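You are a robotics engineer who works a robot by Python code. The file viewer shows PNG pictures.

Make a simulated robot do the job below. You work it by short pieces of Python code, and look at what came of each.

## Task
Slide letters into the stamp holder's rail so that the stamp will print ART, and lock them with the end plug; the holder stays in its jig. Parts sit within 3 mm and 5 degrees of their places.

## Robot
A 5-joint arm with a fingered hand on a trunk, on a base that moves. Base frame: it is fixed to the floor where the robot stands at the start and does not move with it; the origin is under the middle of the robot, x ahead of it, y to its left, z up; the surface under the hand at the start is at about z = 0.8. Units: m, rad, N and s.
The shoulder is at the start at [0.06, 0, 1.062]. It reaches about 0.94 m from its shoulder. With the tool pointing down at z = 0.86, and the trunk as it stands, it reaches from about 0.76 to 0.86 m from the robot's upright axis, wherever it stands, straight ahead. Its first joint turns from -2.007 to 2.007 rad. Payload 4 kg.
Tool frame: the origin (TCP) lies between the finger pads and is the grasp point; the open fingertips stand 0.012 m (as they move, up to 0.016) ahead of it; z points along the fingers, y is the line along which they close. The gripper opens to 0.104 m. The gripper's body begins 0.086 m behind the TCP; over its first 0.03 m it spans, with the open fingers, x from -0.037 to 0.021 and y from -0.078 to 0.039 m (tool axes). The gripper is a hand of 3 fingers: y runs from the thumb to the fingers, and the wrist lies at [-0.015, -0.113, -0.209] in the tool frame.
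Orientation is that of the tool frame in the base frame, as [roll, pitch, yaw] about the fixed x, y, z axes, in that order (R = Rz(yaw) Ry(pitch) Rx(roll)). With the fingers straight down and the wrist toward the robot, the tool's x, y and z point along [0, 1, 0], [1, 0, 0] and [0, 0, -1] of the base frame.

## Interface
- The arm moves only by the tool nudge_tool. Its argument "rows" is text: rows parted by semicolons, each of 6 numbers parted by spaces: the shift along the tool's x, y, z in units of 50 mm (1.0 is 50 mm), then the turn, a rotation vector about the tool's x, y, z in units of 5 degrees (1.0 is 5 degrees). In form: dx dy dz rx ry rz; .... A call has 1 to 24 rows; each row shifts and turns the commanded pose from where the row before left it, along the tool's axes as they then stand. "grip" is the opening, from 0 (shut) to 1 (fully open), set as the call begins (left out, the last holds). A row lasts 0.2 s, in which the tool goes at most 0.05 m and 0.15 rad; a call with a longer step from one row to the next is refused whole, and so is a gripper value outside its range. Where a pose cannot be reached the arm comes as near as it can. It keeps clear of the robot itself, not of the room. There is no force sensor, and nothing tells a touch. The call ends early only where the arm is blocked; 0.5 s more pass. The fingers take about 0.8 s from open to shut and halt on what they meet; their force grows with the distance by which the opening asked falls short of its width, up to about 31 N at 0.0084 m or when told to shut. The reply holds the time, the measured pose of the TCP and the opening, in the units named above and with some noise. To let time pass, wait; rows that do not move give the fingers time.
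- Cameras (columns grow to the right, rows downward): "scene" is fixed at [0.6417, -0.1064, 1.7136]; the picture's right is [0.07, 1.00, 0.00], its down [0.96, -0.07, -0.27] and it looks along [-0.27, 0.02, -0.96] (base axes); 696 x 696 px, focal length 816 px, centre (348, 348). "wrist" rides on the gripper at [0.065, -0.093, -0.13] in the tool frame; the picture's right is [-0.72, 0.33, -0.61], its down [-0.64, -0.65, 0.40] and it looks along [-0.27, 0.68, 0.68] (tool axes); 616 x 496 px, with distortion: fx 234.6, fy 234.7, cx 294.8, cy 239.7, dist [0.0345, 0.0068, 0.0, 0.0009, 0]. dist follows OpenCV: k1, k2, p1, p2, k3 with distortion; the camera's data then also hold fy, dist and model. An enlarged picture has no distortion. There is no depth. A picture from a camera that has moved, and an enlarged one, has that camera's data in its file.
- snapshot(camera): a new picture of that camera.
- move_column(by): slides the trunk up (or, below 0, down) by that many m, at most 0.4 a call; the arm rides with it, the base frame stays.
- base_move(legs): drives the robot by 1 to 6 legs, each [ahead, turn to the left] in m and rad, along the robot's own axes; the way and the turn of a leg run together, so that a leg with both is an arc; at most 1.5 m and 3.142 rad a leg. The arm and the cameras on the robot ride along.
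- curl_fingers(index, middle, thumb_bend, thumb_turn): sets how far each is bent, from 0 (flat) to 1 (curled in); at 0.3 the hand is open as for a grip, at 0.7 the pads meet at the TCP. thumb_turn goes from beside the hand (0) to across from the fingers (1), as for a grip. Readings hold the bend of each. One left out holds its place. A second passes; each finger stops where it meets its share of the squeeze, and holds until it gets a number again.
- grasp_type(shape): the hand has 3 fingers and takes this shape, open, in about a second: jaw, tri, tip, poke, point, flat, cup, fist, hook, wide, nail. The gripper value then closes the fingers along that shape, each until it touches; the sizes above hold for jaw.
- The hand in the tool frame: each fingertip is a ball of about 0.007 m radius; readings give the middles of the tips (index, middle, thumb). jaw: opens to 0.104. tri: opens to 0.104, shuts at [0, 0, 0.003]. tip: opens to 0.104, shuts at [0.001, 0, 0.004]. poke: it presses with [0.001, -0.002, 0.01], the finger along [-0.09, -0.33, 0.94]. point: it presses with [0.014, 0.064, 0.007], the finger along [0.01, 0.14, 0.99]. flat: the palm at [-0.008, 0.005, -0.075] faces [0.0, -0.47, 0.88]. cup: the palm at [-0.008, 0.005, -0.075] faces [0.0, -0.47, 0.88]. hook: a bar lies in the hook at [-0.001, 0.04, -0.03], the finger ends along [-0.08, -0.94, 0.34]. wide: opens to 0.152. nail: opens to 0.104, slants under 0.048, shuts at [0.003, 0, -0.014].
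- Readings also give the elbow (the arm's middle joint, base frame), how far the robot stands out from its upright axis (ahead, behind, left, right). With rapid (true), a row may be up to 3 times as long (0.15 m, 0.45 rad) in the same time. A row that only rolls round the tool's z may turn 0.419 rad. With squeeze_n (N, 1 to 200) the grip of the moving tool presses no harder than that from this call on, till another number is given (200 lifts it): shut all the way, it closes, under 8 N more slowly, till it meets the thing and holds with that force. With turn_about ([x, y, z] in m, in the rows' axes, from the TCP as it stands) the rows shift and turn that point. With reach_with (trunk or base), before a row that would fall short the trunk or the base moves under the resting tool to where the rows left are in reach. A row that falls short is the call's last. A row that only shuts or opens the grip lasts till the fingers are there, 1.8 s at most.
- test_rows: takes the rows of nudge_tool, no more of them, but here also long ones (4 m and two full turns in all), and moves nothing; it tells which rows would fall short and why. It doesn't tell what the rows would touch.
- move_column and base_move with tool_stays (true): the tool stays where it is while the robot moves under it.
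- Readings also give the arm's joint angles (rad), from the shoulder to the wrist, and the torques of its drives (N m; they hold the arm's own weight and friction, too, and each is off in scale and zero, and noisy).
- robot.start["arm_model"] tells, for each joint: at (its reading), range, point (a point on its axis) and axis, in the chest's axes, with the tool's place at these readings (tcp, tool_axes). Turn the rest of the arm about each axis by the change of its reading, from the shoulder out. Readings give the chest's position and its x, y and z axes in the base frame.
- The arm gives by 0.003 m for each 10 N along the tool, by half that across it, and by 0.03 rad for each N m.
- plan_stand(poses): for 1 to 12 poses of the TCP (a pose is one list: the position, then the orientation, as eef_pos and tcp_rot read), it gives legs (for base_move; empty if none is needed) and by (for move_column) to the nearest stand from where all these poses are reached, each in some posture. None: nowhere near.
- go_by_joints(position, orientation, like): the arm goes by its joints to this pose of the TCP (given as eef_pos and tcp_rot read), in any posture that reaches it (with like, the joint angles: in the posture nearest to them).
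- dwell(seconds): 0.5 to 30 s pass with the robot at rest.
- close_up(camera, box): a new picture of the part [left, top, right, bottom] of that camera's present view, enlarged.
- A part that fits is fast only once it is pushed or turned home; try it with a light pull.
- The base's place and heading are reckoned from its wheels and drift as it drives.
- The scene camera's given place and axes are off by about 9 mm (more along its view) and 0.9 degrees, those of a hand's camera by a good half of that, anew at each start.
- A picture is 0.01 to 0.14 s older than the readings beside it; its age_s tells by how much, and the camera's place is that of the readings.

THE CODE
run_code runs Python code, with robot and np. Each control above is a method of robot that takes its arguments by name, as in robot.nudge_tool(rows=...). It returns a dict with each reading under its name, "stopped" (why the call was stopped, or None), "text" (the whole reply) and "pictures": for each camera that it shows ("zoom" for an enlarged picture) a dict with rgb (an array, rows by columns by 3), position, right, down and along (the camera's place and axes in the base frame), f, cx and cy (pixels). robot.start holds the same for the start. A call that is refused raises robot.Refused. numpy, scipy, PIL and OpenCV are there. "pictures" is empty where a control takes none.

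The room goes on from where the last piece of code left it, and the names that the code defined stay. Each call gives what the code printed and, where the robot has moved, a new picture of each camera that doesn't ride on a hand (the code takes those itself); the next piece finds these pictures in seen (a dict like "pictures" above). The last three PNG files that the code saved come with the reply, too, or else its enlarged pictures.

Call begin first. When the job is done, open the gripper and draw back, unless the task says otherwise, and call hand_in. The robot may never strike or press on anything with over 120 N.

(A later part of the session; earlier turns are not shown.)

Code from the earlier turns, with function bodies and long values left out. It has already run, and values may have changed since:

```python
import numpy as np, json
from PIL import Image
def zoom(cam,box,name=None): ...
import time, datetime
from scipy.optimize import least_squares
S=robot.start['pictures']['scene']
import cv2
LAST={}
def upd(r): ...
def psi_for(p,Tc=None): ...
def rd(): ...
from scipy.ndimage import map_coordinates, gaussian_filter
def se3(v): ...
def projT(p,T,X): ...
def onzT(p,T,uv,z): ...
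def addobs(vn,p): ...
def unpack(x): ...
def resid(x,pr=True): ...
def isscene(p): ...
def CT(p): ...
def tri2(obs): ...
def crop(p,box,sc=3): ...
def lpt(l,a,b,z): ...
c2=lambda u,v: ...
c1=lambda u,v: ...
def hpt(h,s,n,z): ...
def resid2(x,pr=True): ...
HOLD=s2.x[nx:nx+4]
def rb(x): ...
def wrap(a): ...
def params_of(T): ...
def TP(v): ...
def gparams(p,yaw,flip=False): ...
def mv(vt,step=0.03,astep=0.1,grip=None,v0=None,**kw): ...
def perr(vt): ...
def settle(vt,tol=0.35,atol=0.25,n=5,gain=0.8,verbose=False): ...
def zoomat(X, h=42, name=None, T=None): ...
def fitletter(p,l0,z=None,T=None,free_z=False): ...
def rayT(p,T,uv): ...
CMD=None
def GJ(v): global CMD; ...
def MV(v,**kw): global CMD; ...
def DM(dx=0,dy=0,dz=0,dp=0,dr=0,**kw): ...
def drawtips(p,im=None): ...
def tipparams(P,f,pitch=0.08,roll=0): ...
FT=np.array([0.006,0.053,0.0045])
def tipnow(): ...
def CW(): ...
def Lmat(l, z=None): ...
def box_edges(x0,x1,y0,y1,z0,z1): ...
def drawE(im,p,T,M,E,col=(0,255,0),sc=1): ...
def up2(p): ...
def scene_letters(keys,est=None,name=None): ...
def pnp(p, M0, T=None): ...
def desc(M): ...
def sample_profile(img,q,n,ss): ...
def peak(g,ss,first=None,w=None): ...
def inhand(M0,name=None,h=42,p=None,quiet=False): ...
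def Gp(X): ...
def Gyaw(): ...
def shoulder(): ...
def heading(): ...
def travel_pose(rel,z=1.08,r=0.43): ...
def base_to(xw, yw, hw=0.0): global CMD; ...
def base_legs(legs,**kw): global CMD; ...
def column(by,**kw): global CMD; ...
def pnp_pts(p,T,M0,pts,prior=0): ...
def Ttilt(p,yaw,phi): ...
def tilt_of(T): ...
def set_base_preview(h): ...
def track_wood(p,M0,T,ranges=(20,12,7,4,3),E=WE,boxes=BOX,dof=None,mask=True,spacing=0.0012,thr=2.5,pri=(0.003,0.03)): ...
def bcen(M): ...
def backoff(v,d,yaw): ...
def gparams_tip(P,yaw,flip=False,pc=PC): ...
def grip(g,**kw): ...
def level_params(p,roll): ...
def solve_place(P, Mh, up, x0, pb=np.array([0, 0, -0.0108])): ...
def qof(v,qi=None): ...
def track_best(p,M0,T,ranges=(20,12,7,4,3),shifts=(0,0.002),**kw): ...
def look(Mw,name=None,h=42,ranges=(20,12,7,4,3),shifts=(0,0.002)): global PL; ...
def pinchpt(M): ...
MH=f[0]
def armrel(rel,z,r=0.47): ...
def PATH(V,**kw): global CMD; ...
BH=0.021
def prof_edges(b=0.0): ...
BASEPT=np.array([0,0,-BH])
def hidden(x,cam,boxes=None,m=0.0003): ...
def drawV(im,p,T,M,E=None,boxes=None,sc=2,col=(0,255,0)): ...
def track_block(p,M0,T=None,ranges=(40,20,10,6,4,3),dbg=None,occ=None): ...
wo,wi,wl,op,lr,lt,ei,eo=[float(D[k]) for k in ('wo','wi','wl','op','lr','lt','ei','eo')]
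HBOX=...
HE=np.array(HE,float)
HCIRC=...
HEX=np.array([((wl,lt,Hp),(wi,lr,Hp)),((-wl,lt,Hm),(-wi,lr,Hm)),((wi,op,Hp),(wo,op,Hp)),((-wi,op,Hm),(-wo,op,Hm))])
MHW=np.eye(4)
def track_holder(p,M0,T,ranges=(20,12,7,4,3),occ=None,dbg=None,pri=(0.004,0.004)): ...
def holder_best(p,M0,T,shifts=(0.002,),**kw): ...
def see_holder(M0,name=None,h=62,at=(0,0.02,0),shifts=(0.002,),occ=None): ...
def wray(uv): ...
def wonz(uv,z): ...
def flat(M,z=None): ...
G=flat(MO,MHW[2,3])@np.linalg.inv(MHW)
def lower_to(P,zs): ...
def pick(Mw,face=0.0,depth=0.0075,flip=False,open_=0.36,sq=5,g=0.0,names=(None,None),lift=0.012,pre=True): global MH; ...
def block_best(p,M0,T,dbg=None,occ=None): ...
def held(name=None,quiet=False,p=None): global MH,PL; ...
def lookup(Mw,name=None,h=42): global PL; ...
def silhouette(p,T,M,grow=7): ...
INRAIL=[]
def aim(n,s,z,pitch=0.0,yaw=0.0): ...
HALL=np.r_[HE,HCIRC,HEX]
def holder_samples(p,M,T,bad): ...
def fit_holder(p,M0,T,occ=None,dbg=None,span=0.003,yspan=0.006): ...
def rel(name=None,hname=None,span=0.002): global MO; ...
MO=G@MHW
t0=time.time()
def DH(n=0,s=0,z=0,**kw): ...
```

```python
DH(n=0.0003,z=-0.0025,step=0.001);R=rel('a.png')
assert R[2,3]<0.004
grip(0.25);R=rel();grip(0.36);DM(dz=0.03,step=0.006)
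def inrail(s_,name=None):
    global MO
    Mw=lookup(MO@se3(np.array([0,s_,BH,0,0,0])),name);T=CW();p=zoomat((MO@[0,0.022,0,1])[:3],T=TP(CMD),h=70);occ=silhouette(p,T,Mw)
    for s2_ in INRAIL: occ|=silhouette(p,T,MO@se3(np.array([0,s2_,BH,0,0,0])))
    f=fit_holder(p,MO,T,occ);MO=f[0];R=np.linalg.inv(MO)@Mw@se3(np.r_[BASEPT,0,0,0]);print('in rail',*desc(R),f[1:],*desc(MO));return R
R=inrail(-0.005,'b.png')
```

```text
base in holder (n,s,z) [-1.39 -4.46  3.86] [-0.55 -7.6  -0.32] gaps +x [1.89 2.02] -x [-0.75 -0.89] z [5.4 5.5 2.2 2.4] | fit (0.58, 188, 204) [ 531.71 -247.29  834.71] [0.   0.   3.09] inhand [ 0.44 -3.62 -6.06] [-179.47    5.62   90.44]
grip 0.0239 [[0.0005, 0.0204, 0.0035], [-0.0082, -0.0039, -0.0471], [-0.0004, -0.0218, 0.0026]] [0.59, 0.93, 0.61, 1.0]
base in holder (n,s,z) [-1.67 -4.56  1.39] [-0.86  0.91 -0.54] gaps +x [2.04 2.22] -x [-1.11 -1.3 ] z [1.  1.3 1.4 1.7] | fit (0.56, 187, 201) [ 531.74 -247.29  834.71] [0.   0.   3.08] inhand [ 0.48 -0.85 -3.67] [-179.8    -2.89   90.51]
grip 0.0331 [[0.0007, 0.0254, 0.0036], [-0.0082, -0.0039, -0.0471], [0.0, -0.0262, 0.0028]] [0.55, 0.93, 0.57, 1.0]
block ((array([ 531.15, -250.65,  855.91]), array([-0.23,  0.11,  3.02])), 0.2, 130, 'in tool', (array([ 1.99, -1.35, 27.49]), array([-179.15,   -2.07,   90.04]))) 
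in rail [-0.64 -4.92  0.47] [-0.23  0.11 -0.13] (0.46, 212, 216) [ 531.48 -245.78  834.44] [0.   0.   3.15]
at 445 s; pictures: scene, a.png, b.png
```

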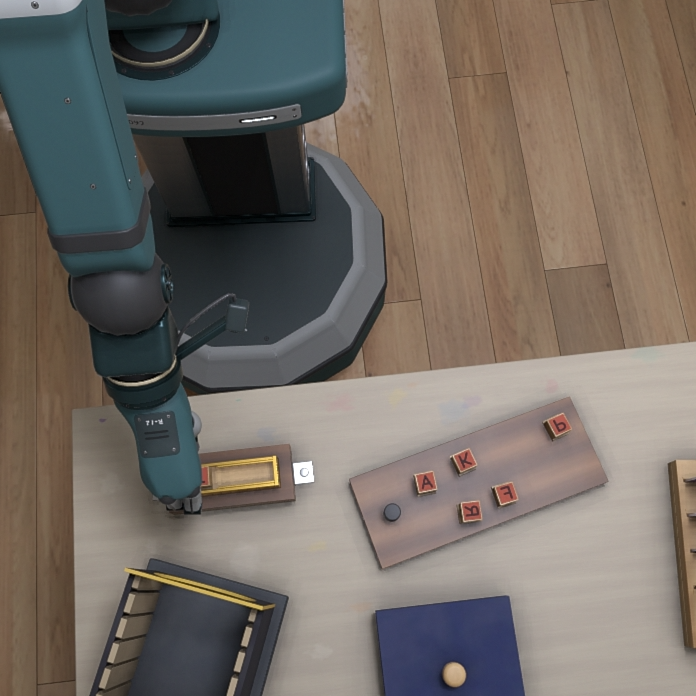

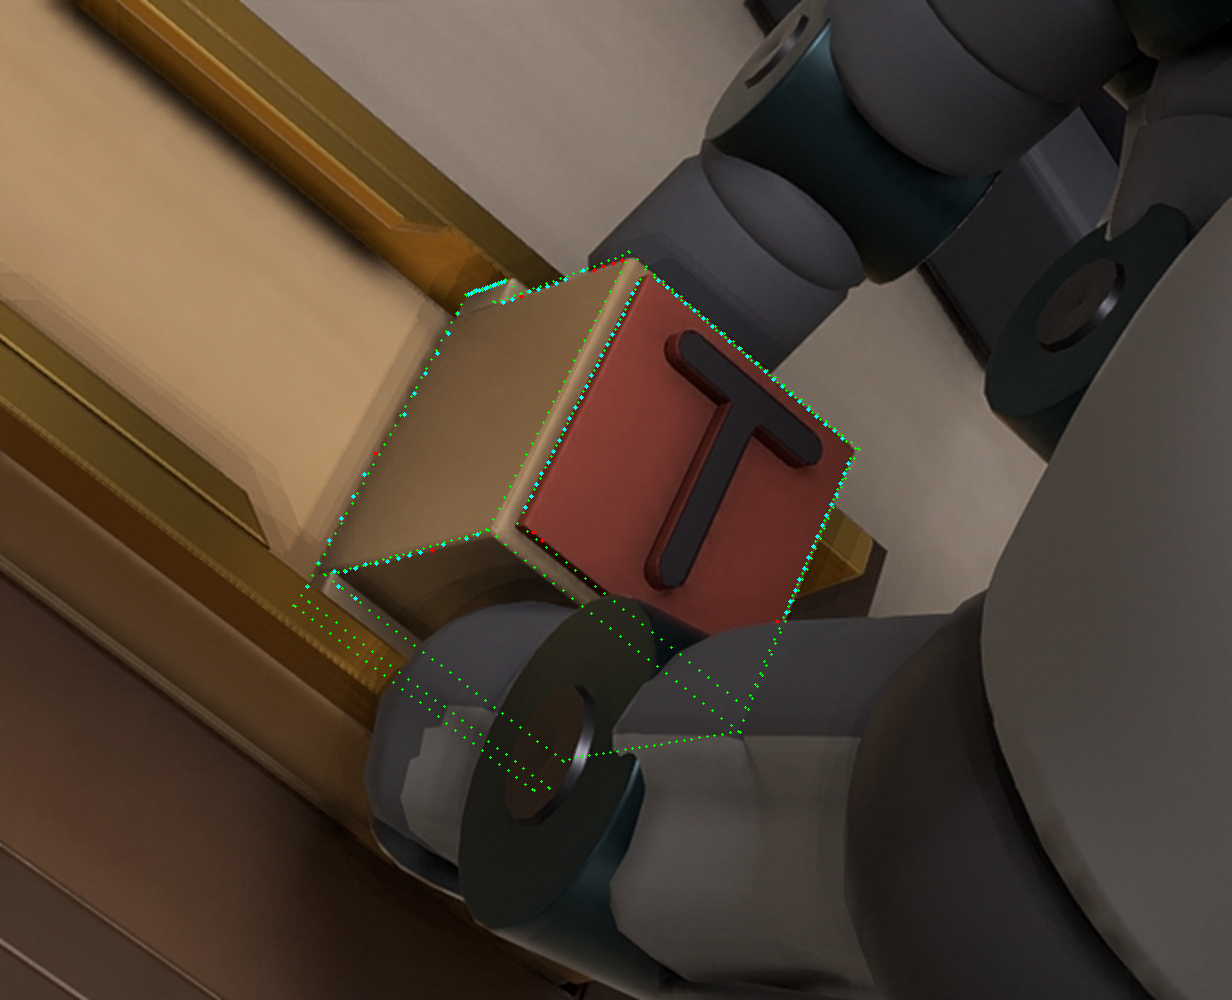

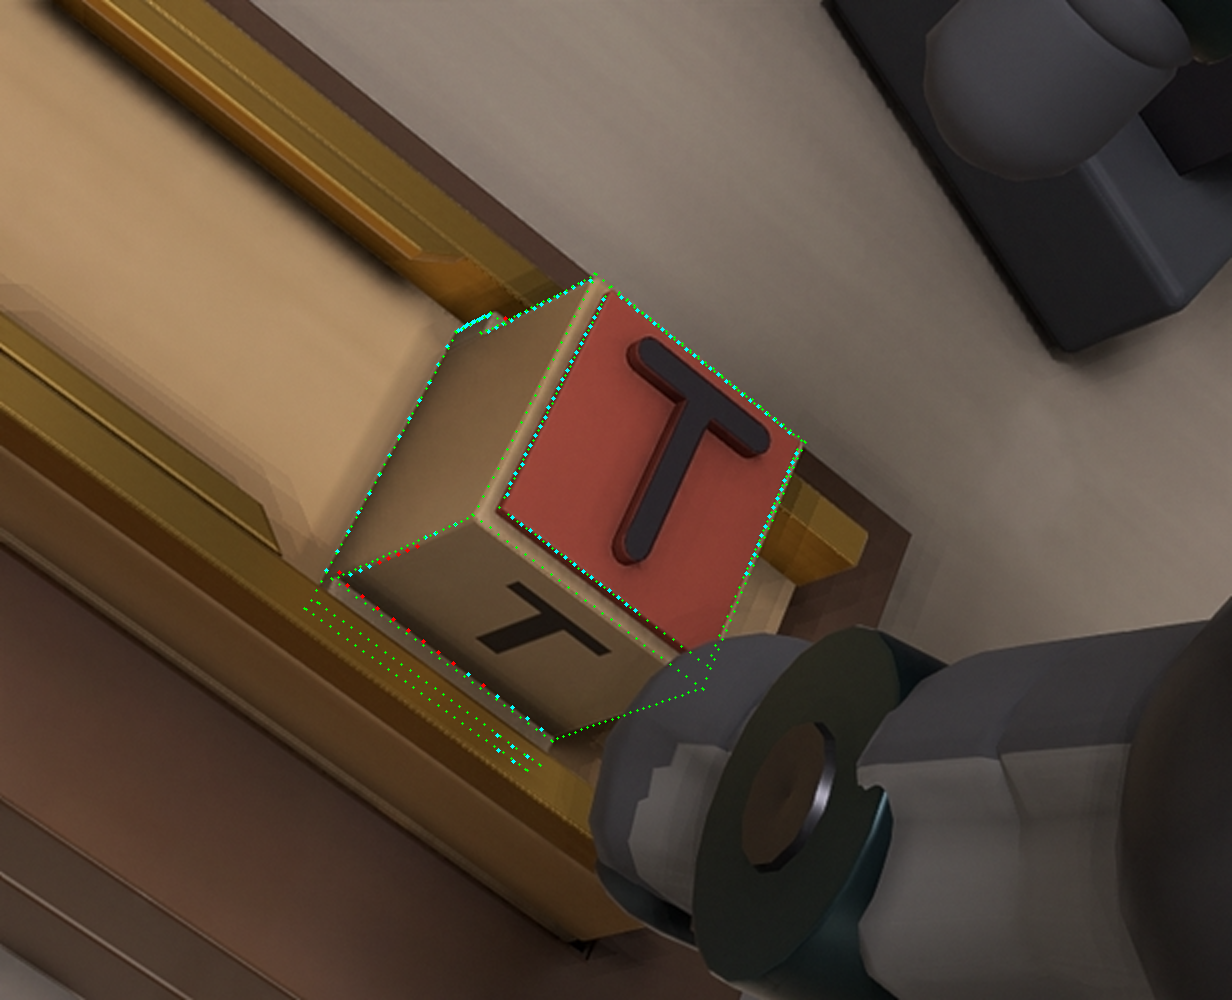

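```python
def finger_mode():
    global FT
    upd(robot.grasp_type(shape='tip'));upd(robot.curl_fingers(index=0.35,middle=0.93,thumb_bend=0.0,thumb_turn=1.0));rd();FT=np.array(LAST['fingertips'][0]);print(LAST['fingertips'])
def ftip(n,s,z,M=None,roll=0.28): return tipparams(((MOF if M is None else M)@[n,s,z,1])[:3],FT,0.08,roll)
MOF=flat(MO,0.8342);print(desc(MOF))
DM(dz=0.03,dx=-0.03,step=0.015);finger_mode()
MV(ftip(0,-0.027,0.045),step=0.015);MV(ftip(0,-0.027,0.025),step=0.006);print(perr(CMD))
print('thumb',(TP(CMD)@np.r_[LAST['fingertips'][2],1])[:3])
MV(ftip(0,-0.027,0.0095),step=0.003);print(perr(CMD))
p=zoomat((MOF@[0,0.0,0.005,1])[:3],T=TP(CMD),name='a.png');zoom('scene',[170,420,286,536],'b.png');
```

```text
(array([ 531.48, -245.78,  834.2 ]), array([0.  , 0.  , 3.15]))
[[0.0059, 0.052, 0.0032], [-0.0093, -0.0131, -0.0446], [0.002, -0.0748, -0.0054]]
[ 2.84 -0.38  0.6   0.13 -0.27]
thumb [ 0.4091 -0.2471  0.8802]
[ 0.05  0.93  0.    0.08 -0.07]
at 452 s; pictures: scene, a.png, b.png
```

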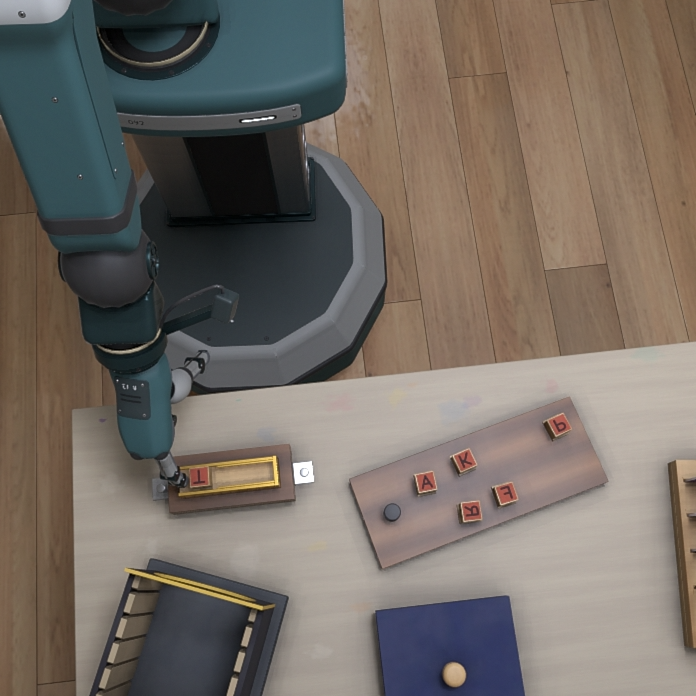

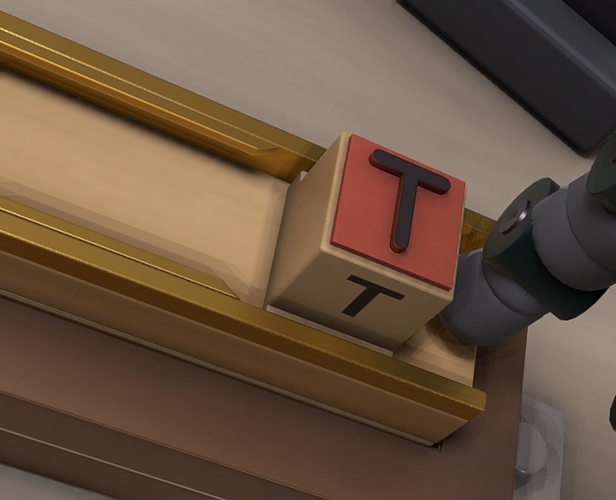

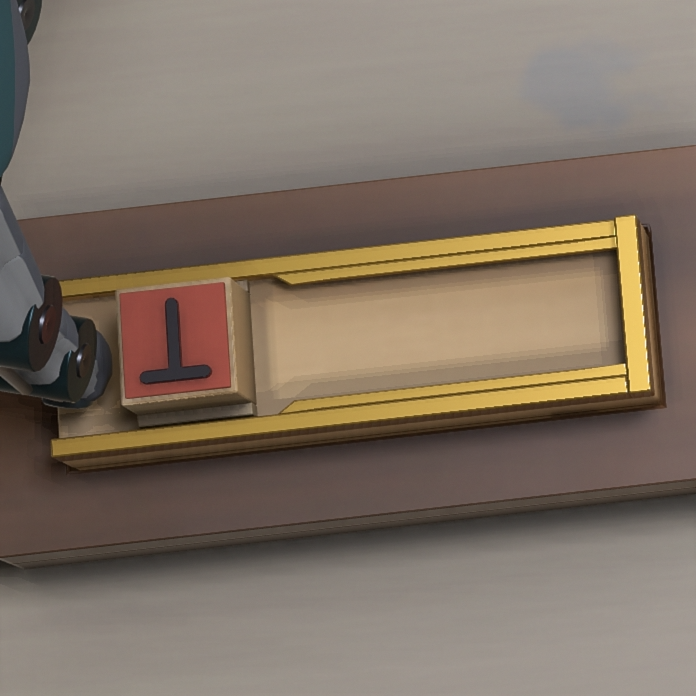

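```python
def scene_rail(ss,name=None):
    ps=zoom('scene',[170,420,286,536],name);out=[]
    for s_ in ss:
        M=MHW@se3(np.array([0,s_,BH,0,0,0]));f=fitletter(ps,np.r_[M[:2,3],HOLD[3]],z=M[2,3])
        if f is None:
            g=track_block(ps,M,CT(ps));X=np.linalg.inv(MHW)@g[0] if g else None;print('  edge fit',g and desc(X));out.append(g and X[1,3]);continue
        X=np.linalg.inv(MHW)@Lmat(f[0],M[2,3]);print('  letter n,s',np.round(X[:2,3]*1000,2),'yaw',round(float(np.degrees(f[0][2]-HOLD[3])),2),round(float(f[1]),2));out.append(X[1,3])
    return out
scene_rail([-0.005])
for sf in (-0.019,-0.013,-0.006,0.004):
    MV(ftip(0,sf,0.0095),step=0.0015);print(sf,perr(CMD),LAST['fingertips'][0]);s_=scene_rail([sf+0.0175],'b.png')[0]
    if s_ is not None and s_<sf+0.014: print('lagging');break
p=zoomat((MOF@[0,0.02,0.005,1])[:3],T=TP(CMD),name='a.png')
```

```text
letter n,s [-0.43 -5.03] yaw 0.07 0.18
-0.019 [1.19 0.71 1.9  0.12 0.37] [0.0059, 0.052, 0.0032]
  letter n,s [-0.03 -0.69] yaw 1.37 0.26
-0.013 [ 1.38 -0.73  0.6   0.11 -0.05] [0.0059, 0.052, 0.0032]
  letter n,s [-0.21  4.92] yaw 0.66 0.15
-0.006 [ 2.34  0.25  0.   -0.02 -0.03] [0.0059, 0.052, 0.0032]
  letter n,s [-0.26 12.2 ] yaw 0.09 0.19
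0.004 [ 1.76 -0.45  0.5   0.05 -0.01] [0.0059, 0.052, 0.0032]
  letter n,s [-0.15 21.8 ] yaw 0.87 0.11
at 458 s; pictures: scene, b.png, a.png
```

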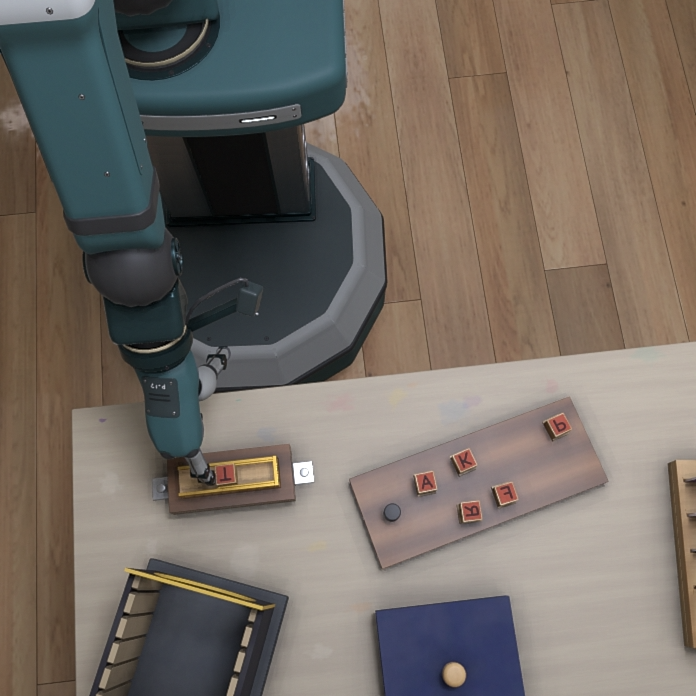

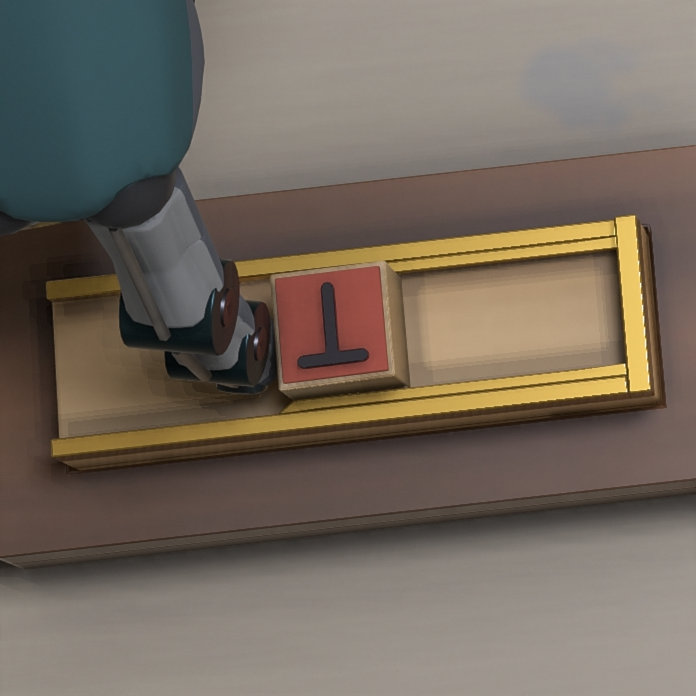

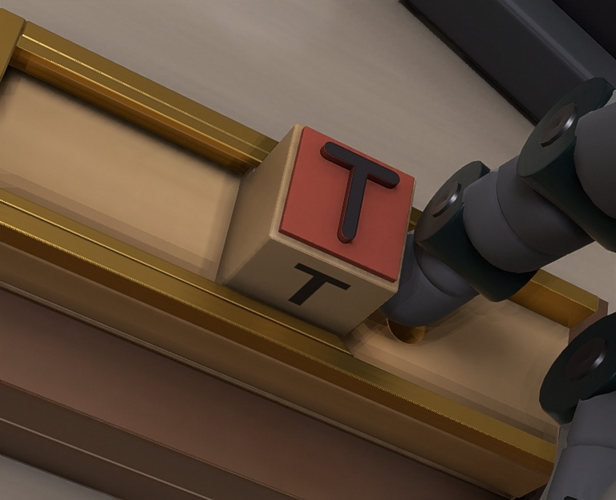

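```python
for sf in (0.02,0.035,0.041,0.043):
    MV(ftip(-0.001,sf,0.0098),step=0.002);print(sf,perr(CMD),LAST['fingertips'][0]);s_=scene_rail([min(sf+0.0178,0.0602)],'b.png')[0]
    if s_ is not None and s_<sf+0.014: print('lagging');break
MV(ftip(-0.001,0.036,0.0105),step=0.002);MV(ftip(-0.001,0.03,0.05),step=0.008)
scene_rail([0.0602],'b.png');p=zoomat((MOF@[0,0.04,0.005,1])[:3],T=TP(CMD),name='a.png')
```

```text
0.02 [ 0.92 -0.8   0.8  -0.   -0.08] [0.0059, 0.052, 0.0032]
  letter n,s [-0.12 38.12] yaw 0.02 0.13
0.035 [ 0.36 -0.25  0.9   0.04  0.17] [0.0059, 0.052, 0.0032]
  letter n,s [-0.1  53.65] yaw -1.0 0.11
0.041 [ 1.68 -0.08  1.1  -0.04 -0.21] [0.0059, 0.052, 0.0032]
  letter n,s [-0.04 59.78] yaw -0.9 0.05
0.043 [ 2.18  1.04 -0.3   0.04  0.27] [0.0059, 0.052, 0.0032]
  letter n,s [ 0.07 60.95] yaw -0.1 0.15
  letter n,s [-0.01 60.65] yaw -0.08 0.1
at 465 s; pictures: scene, b.png, a.png
```

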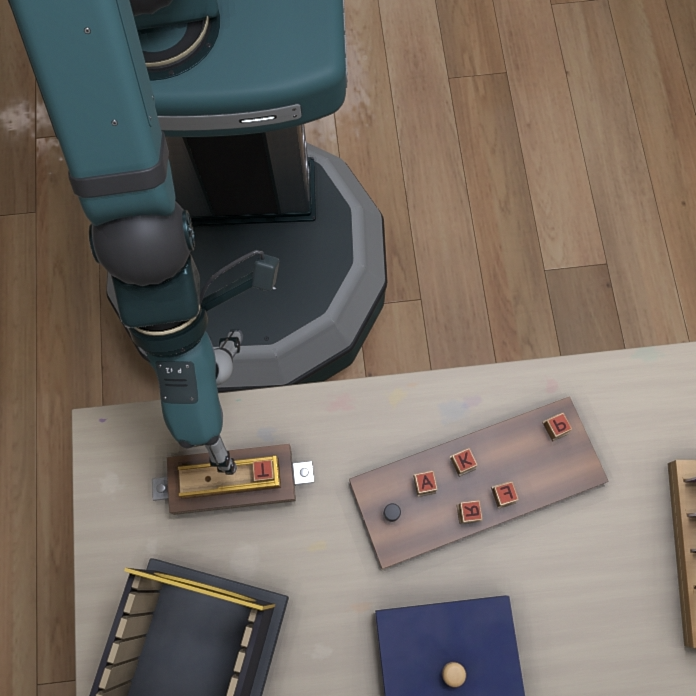

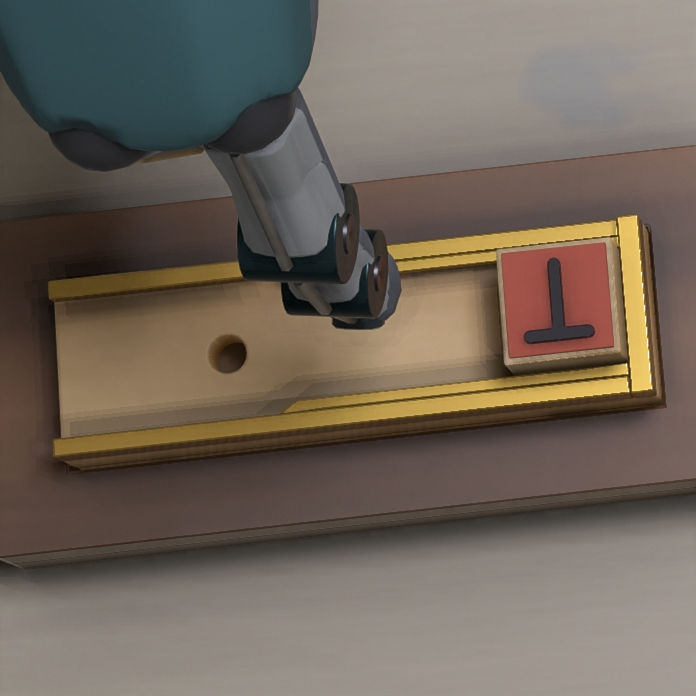

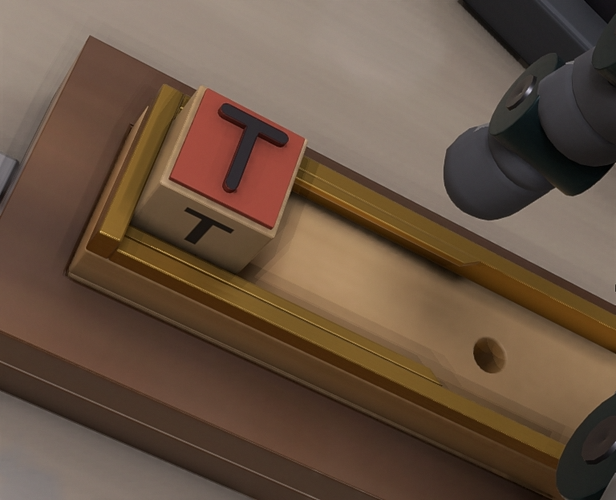

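```python
MHW=MHW@se3(np.array([0,0.00035,0,0,0,0]));INRAIL=[0.0602]
G=MOF@se3(np.array([0,0.00035,0,0,0,0]))@np.linalg.inv(MHW);print(desc(G))
DM(dz=0.04,step=0.02);upd(robot.grasp_type(shape='tip'));grip(0.33)
cur=scene_letters('RA',{'R':np.array([0.5788,0.025,np.radians(93)])})
MR=G@Lmat(cur['R']);yR=np.arctan2(MR[1,0],MR[0,0])
v=gparams_tip(MR[:3,3]+[0,0,0.06],yR-np.pi/2);print(v,tilt_of(TP(v)),qof(v))
MV(np.r_[v[:2],CMD[2],v[3:]]);MV(gparams_tip(MR[:3,3]+[0,0,0.03],yR-np.pi/2),step=0.015);print(perr(CMD))
M=lookup(MR,'a.png');print(desc(MR))
```

```text
(array([ 1.3 , -1.18,  0.03]), array([0. , 0. , 0.4]))
grip 0.0328 [[0.0, 0.0236, 0.0046], [-0.0084, -0.0029, -0.0477], [0.0, -0.0254, 0.0029]] [0.56, 0.93, 0.57, 1.0]
R (array([0.5788, 0.025 ]), 93.1, 0.12)
A (array([ 0.5459, -0.0193]), 187.2, 0.16)
[ 0.581   0.0268  0.8983 -0.0741  0.5368] -19.702412040970493 (array([-0.5 ,  0.53,  0.  ,  1.89,  0.  , -0.  ,  0.54]), 0.0)
[ 0.6  -0.4   0.44  0.34 -0.28]
block ((array([580.79,  26.83, 834.39]), array([ 0.97, -0.69, 93.  ])), 0.15, 140, 'in tool', (array([-11.38,  -0.21,  31.91]), array([-179.19,  -19.01,    0.48]))) 
(array([579.93,  27.92, 834.96]), array([ 0.  ,  0.  , 93.46]))
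at 474 s; pictures: scene, a.png
```

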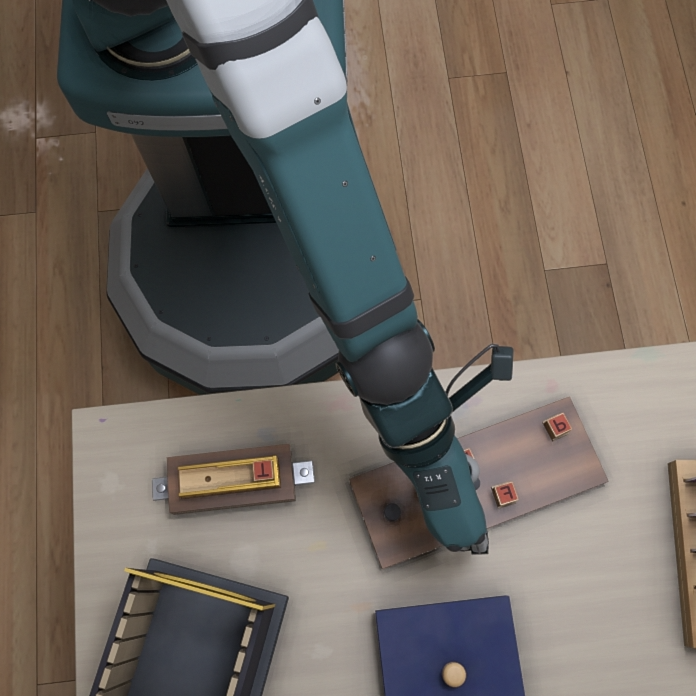

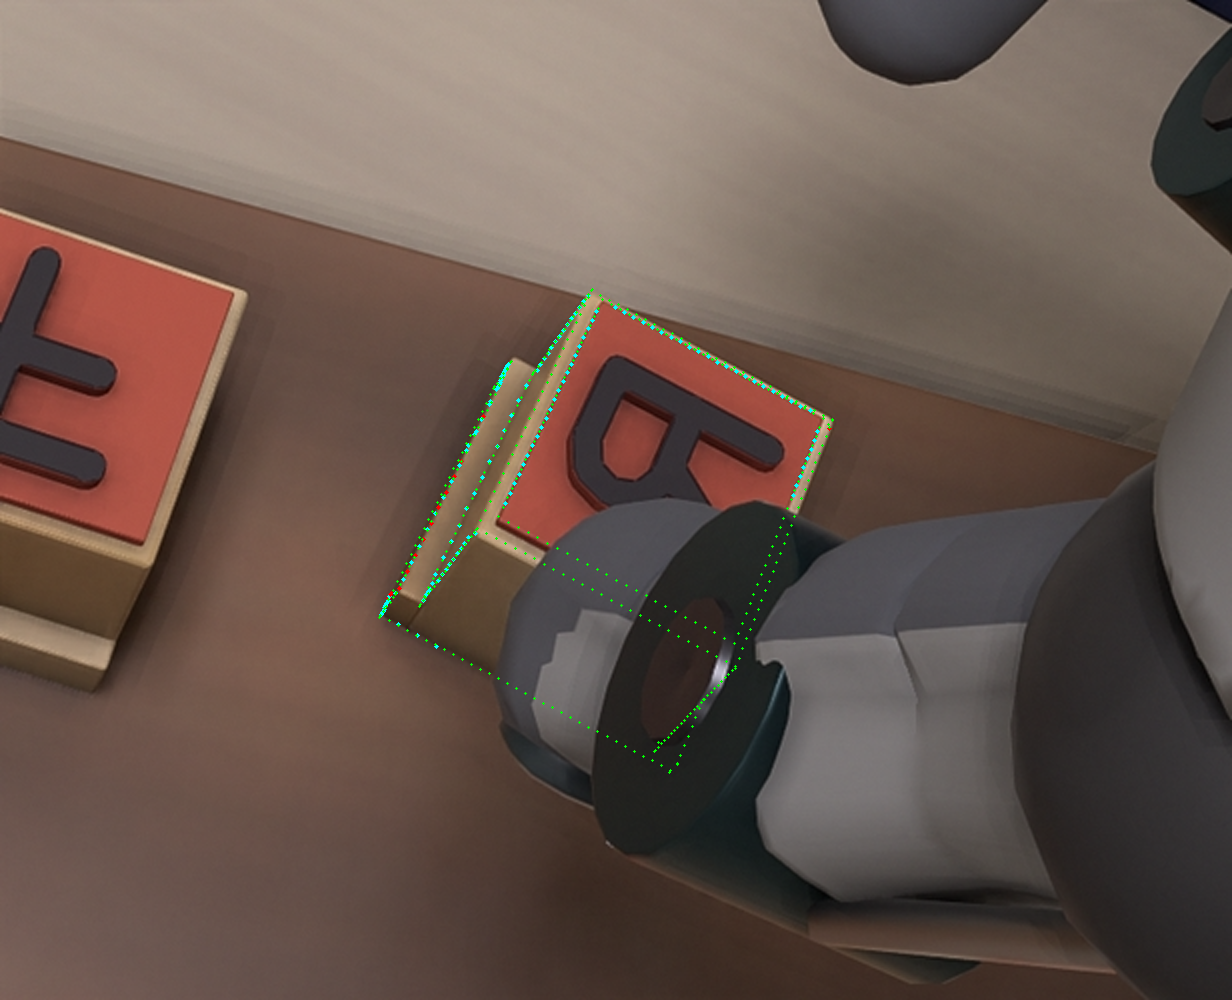

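```python
Mw=pick(flat(M),face=-np.pi/2,depth=0.0072,g=0.16,sq=12,lift=0.008,pre=False,names=('a.png','b.png'))
rd();rd();held();
```

```text
block ((array([579.45,  26.25, 834.28]), array([-0.02, -0.51, 93.19])), 0.16, 152, 'in tool', (array([-4.89, -2.37, 15.45]), array([-179.96,  -19.49,   -0.2 ]))) 
tilt -19.8 [1.39 0.18 2.12 0.16 0.21]
block ((array([579.88,  26.09, 834.  ]), array([ 0.13, -0.28, 93.47])), 0.21, 184, 'in tool', (array([ 2.17, -0.58, -3.07]), array([-179.77,  -19.55,   -0.3 ]))) pnp
pinch in block [ 0.2  0.4 -6.9]
grip 0.0181 [[-0.0003, 0.0139, 0.0046], [-0.0097, -0.0024, -0.0576], [0.0004, -0.0167, 0.0018]] [0.64, 1.0, 0.62, 1.0]
held (array([ 2.38, -1.18, -3.48]), array([-178.65,  -19.8 ,   -1.17])) (0.18, 139) world (array([579.27,  26.11, 834.45]), array([ 0.96, -0.03, 94.29])) w 0.0181
held (array([ 2.47, -0.8 , -3.03]), array([-178.63,  -19.64,   -1.25])) (0.12, 163) world (array([579.64,  26.37, 842.06]), array([ 0.95, -0.19, 94.37])) w 0.017
held (array([ 2.47, -1.47, -3.22]), array([179.78, -19.71,  -0.25])) (0.12, 157) world (array([578.98,  26.27, 842.25]), array([-0.3 , -0.12, 93.43])) w 0.0176
at 480 s; pictures: scene, a.png, b.png
```

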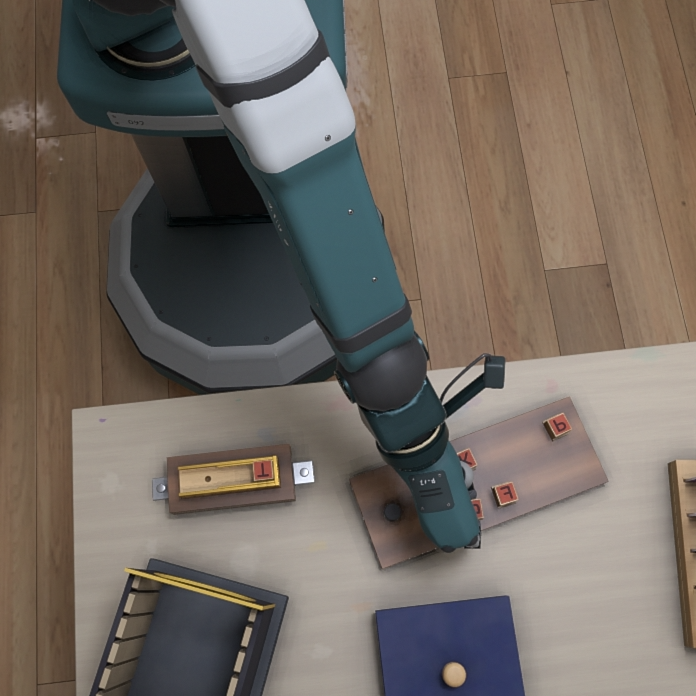

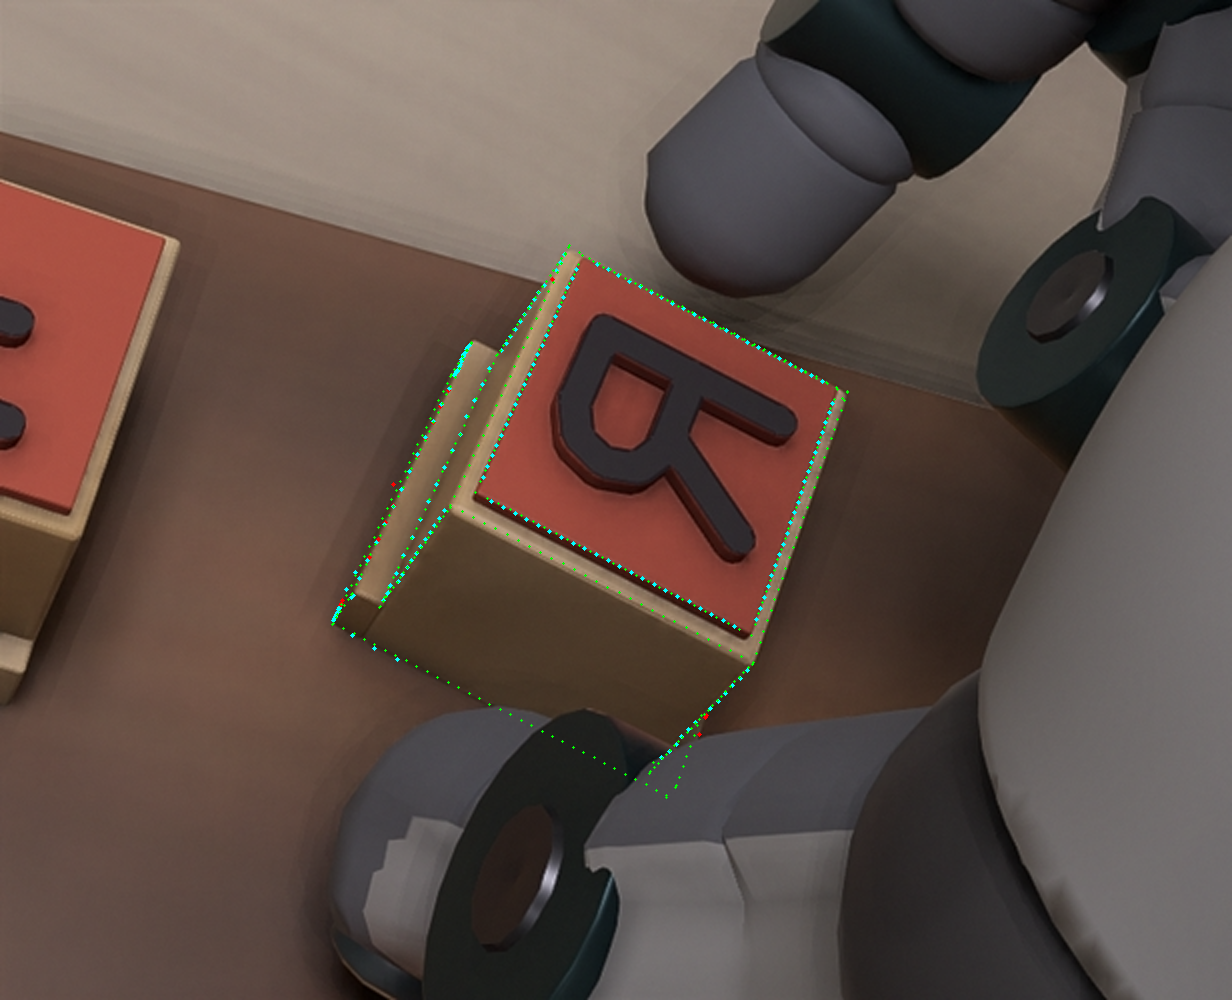

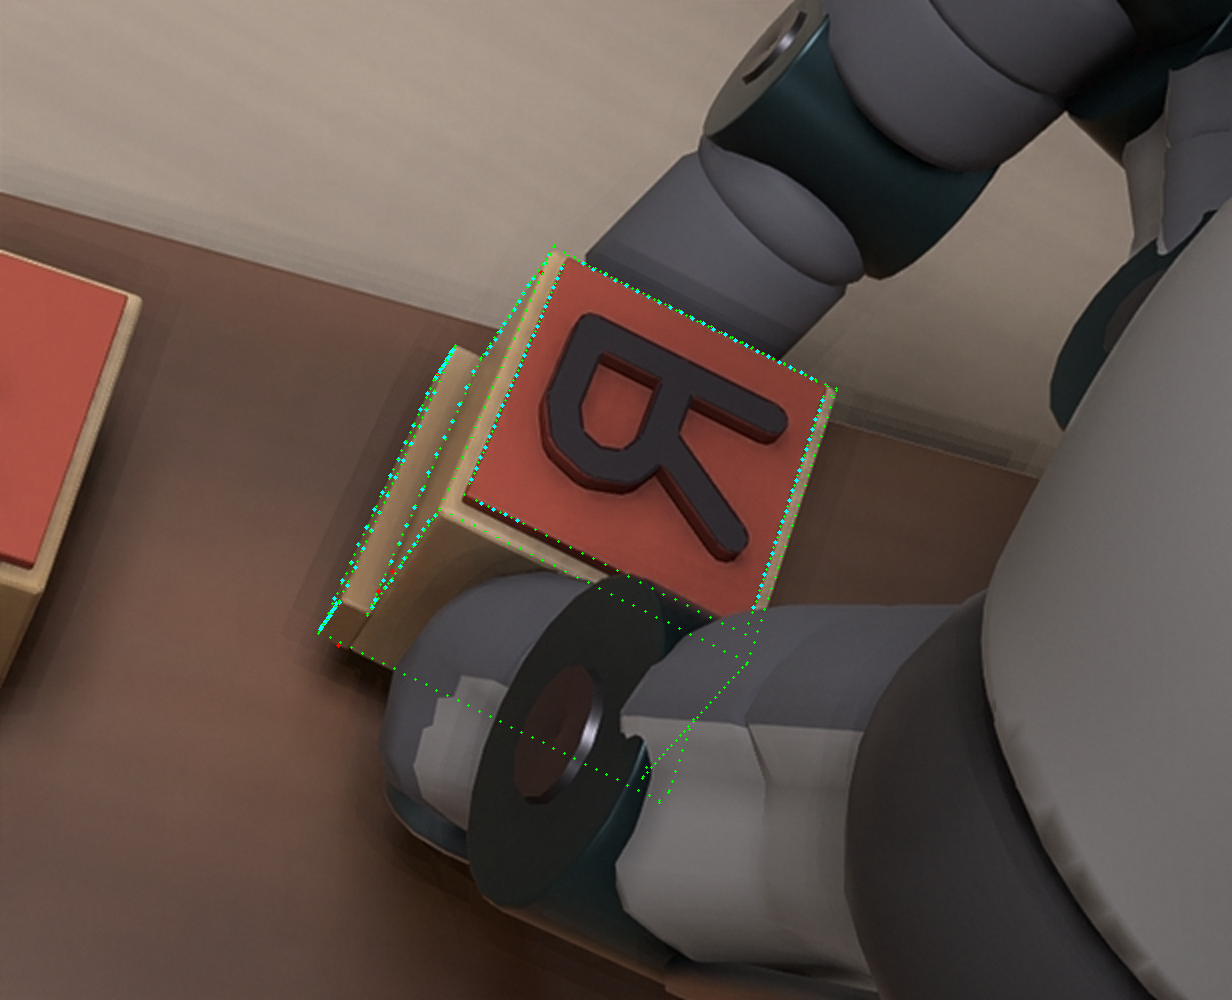

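```python
UP=np.array([0,0,1.])
def carry_to(P,**kw): return MV(solve_place(np.array(P),MH,UP,CMD[3:],pb=BASEPT),**kw)
def set_down(P,zt,name=None):
    carry_to(np.r_[P[:2],zt+0.008],step=0.008);held()
    carry_to(np.r_[P[:2],zt+0.0008],step=0.002);Mw=held();print(perr(CMD))
    grip(0.25);grip(0.34);M=lookup(Mw,name);v=CMD.copy();v[:3]-=TP(CMD)[:3,2]*0.03;MV(v,step=0.008);return M
DM(dz=0.028,step=0.007);P=Gp([0.472,-0.075,0.85]);carry_to(P,step=0.015);held()
M=set_down(P,0.800,'a.png');DM(dz=0.04,dx=-0.03,step=0.02)
Mwld=np.linalg.inv(G)@M
cur=scene_letters('RKAF',{'R':np.r_[Mwld[:2,3],np.arctan2(Mwld[1,0],Mwld[0,0]),0.821]})
```

```text
held (array([ 2.23, -1.16, -2.52]), array([-178.8 ,  -20.15,   -0.83])) (0.15, 157) world (array([474.12, -72.87, 870.28]), array([ 1.22,  0.43, 89.06])) w 0.0161
held (array([ 2.18, -1.09, -2.43]), array([-178.84,  -20.31,   -0.88])) (0.19, 165) world (array([473.89, -72.88, 828.9 ]), array([-0.06,  0.17, 89.22])) w 0.0161
held (array([ 2.15, -1.11, -2.48]), array([-179.08,  -19.97,   -0.69])) (0.28, 163) world (array([473.8 , -72.92, 821.84]), array([-0.18, -0.34, 88.85])) w 0.0161
[ 0.39  0.21 -0.28  0.44 -0.24]
grip 0.0246 [[0.0003, 0.0203, 0.0039], [-0.0092, -0.0036, -0.0478], [0.0003, -0.0221, 0.0026]] [0.59, 0.93, 0.61, 1.0]
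grip 0.0321 [[0.0002, 0.0251, 0.0041], [-0.0092, -0.0036, -0.0478], [0.0009, -0.0253, 0.0031]] [0.55, 0.93, 0.57, 1.0]
block ((array([473.96, -72.87, 821.94]), array([-0.02, -0.28, 88.9 ])), 0.28, 191, 'in tool', (array([ 2.23, -0.95, -2.55]), array([-178.91,  -20.03,   -0.74]))) pnp
R (array([ 0.4714, -0.0728]), 89.0, 0.09)
K (array([0.5258, 0.0236]), 19.8, 0.12)
A (array([ 0.5459, -0.0193]), 187.3, 0.12)
F (array([0.5629, 0.0633]), 192.9, 0.09)
at 492 s; pictures: scene, a.png
```

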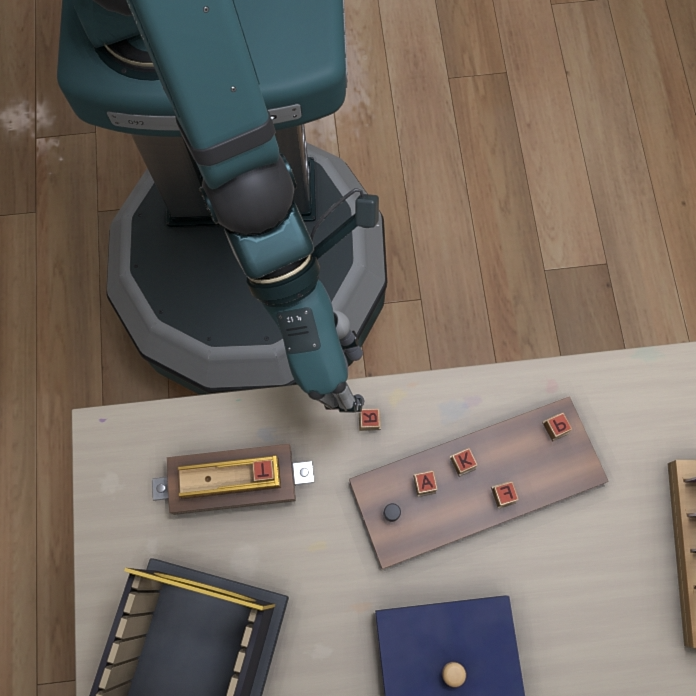

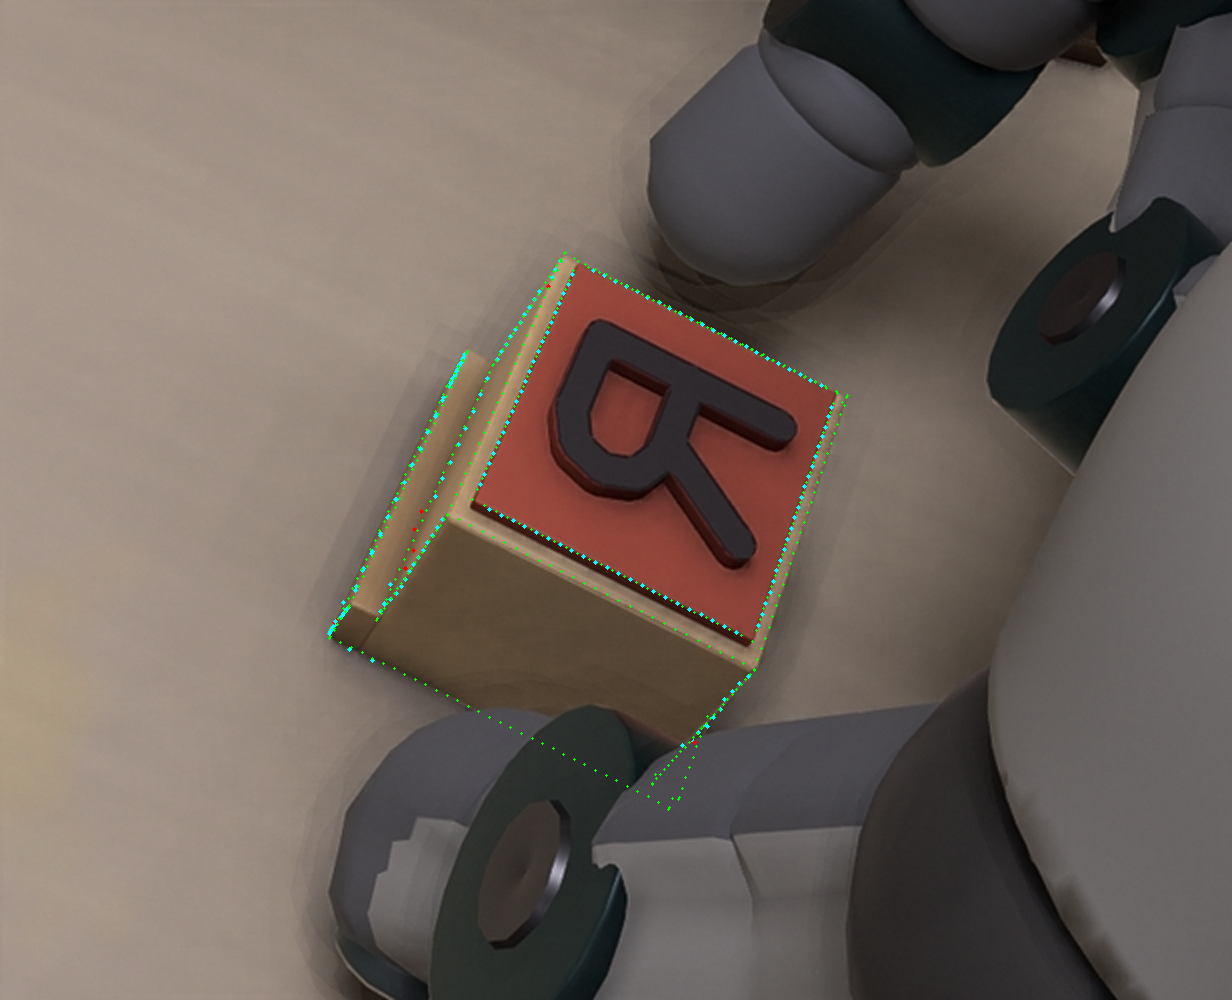

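```python
def R2(a): return np.array([[np.cos(a),-np.sin(a)],[np.sin(a),np.cos(a)]])
def plan_push(l,face,dth,r0=0.007,c=0.009,beta=np.radians(20),RB=0.0079):
    # face: direction of the push in the block's frame; returns finger-centre points (world)
    sg=np.sign(dth);pos=np.array(l[:2],float);th=l[2]+face;r=-sg*r0;pts=[];tot=0
    F=lambda:pos+R2(th)@np.array([-0.01-RB,r])
    pts.append(F()-R2(th)@np.array([0.004,0]));pts.append(F())
    for i in range(400):
        vc=0.0001*np.array([np.cos(beta),-sg*np.sin(beta)]);rho=np.array([-0.01,r]);t=np.array([-rho[1],rho[0]])
        v=np.linalg.solve(np.eye(2)+np.outer(t,t)/c**2,vc);w=t@v/c**2
        pos=pos+R2(th)@v;th+=w;r+=RB*w;tot+=w
        if i%15==14 or abs(tot)>=abs(dth): pts.append(F())
        if abs(tot)>=abs(dth): break
    pts.append(F()-R2(th)@np.array([0.004,0]))
    return np.array(pts),np.r_[pos,th-face]
def fpos(P,z,roll=0): return tipparams(Gp(np.r_[P[:2],z]),FT,0.08,roll)
def push_turn(k,l,face,dth,zt=0.800,**kw):
    pts,pred=plan_push(l,face,dth,**kw);z=zt+0.0105
    if tipnow()[2]>z+0.02: MV(fpos(pts[0],zt+0.04),step=0.015);MV(fpos(pts[0],z),step=0.005)
    else: MV(fpos(pts[0],z),step=0.003)
    PATH([fpos((pts[0]+pts[1])/2,z)]+[fpos(q,z) for q in pts[1:-1]]+[fpos(pts[-2],z)]*2+[fpos(pts[-1],z)])
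    print('predicted',np.round(pred[:2],4),round(float(np.degrees(pred[2])),1),'travel',round(float(np.linalg.norm(pts[-2]-pts[1]))*1000,1))
    return meas(k,pred,zt+BH)
def meas(k,l,z):
    c=np.clip(projT(S,CT(S),[l[0],l[1],z])[0],58,696-58).astype(int);ps=zoom('scene',[int(c[0]-58),int(c[1]-58),int(c[0]+58),int(c[1]+58)],'a.png')
    f=fitletter(ps,np.array(l[:3]),z=z)
    if f is None:
        g=track_block(ps,Lmat(l,z),CT(ps));print('edge fit',g and (desc(g[0]),g[1:]));M=g[0];x=np.r_[onzT(ps,CT(ps),projT(ps,CT(ps),M[:3,3])[0],z)[:2],np.arctan2(M[1,0],M[0,0])]
    else: x=f[0]
    want=psi_for(Gp(np.r_[x[:2],z]))-Gyaw();print(k,np.round(x[:2],4),'yaw',round(float(np.degrees(x[2])),1),'minus arm direction',round(float(np.degrees(wrap(x[2]-want))),1));return x
finger_mode();lR=cur['R']
print(qof(fpos(plan_push(lR,-np.pi/2,-0.4)[0][0],0.81)))
lR=push_turn('R',lR,-np.pi/2,np.radians(-22))
```

```text
[[0.0059, 0.0524, 0.0039], [-0.0101, -0.0129, -0.0466], [0.0023, -0.0768, -0.0058]]
(array([-0.47,  0.37,  0.  ,  2.47,  0.  , -0.26, -0.  ]), 0.0)
predicted [ 0.478  -0.0749] 66.9 travel 9.5
R [ 0.4778 -0.0734] yaw 76.7 minus arm direction 52.5
at 501 s; pictures: scene, a.png
```

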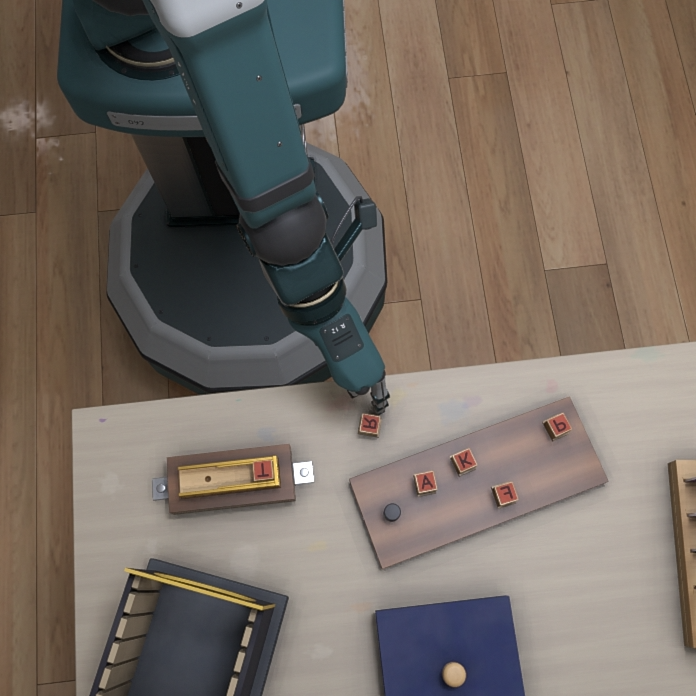

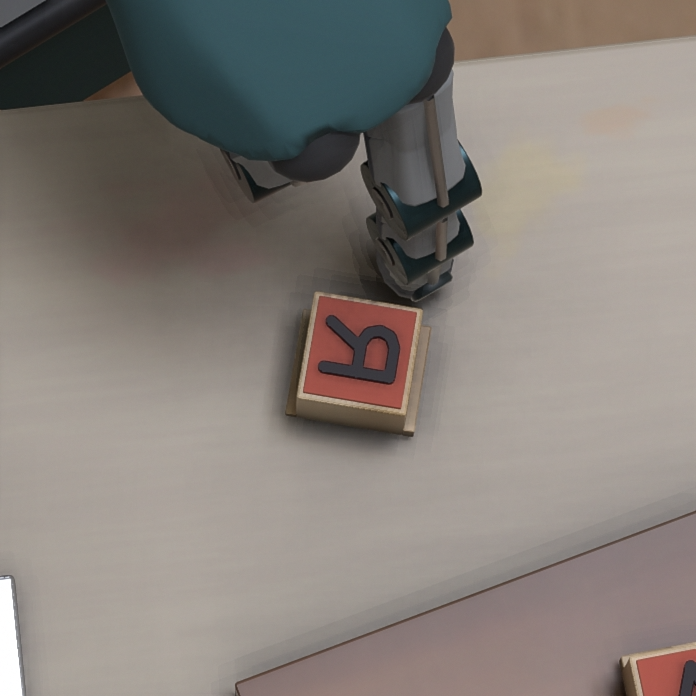

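```python
def lift_finger(): DM(dz=0.032,step=0.008)
def resI(l,z=0.821): return wrap(l[2]-(psi_for(Gp(np.r_[l[:2],z]))-Gyaw()))
KW=dict(r0=0.008,c=0.013,beta=np.radians(25))
lR=push_turn('R',lR,-np.pi/2,np.radians(-20),**KW)
lift_finger();lR=push_turn('R',lR,np.pi/2,np.radians(-18),**KW)
```

```text
predicted [ 0.485  -0.0754] 56.5 travel 10.7
R [ 0.4836 -0.0748] yaw 65.6 minus arm direction 41.9
predicted [ 0.4777 -0.0719] 47.6 travel 9.6
edge fit ((array([475.43, -70.39, 817.76]), array([-0.25, -0.53, 49.65])), (0.1402513419517507, 180))
R [ 0.4761 -0.0705] yaw 49.7 minus arm direction 25.0
at 512 s; pictures: scene, a.png
```

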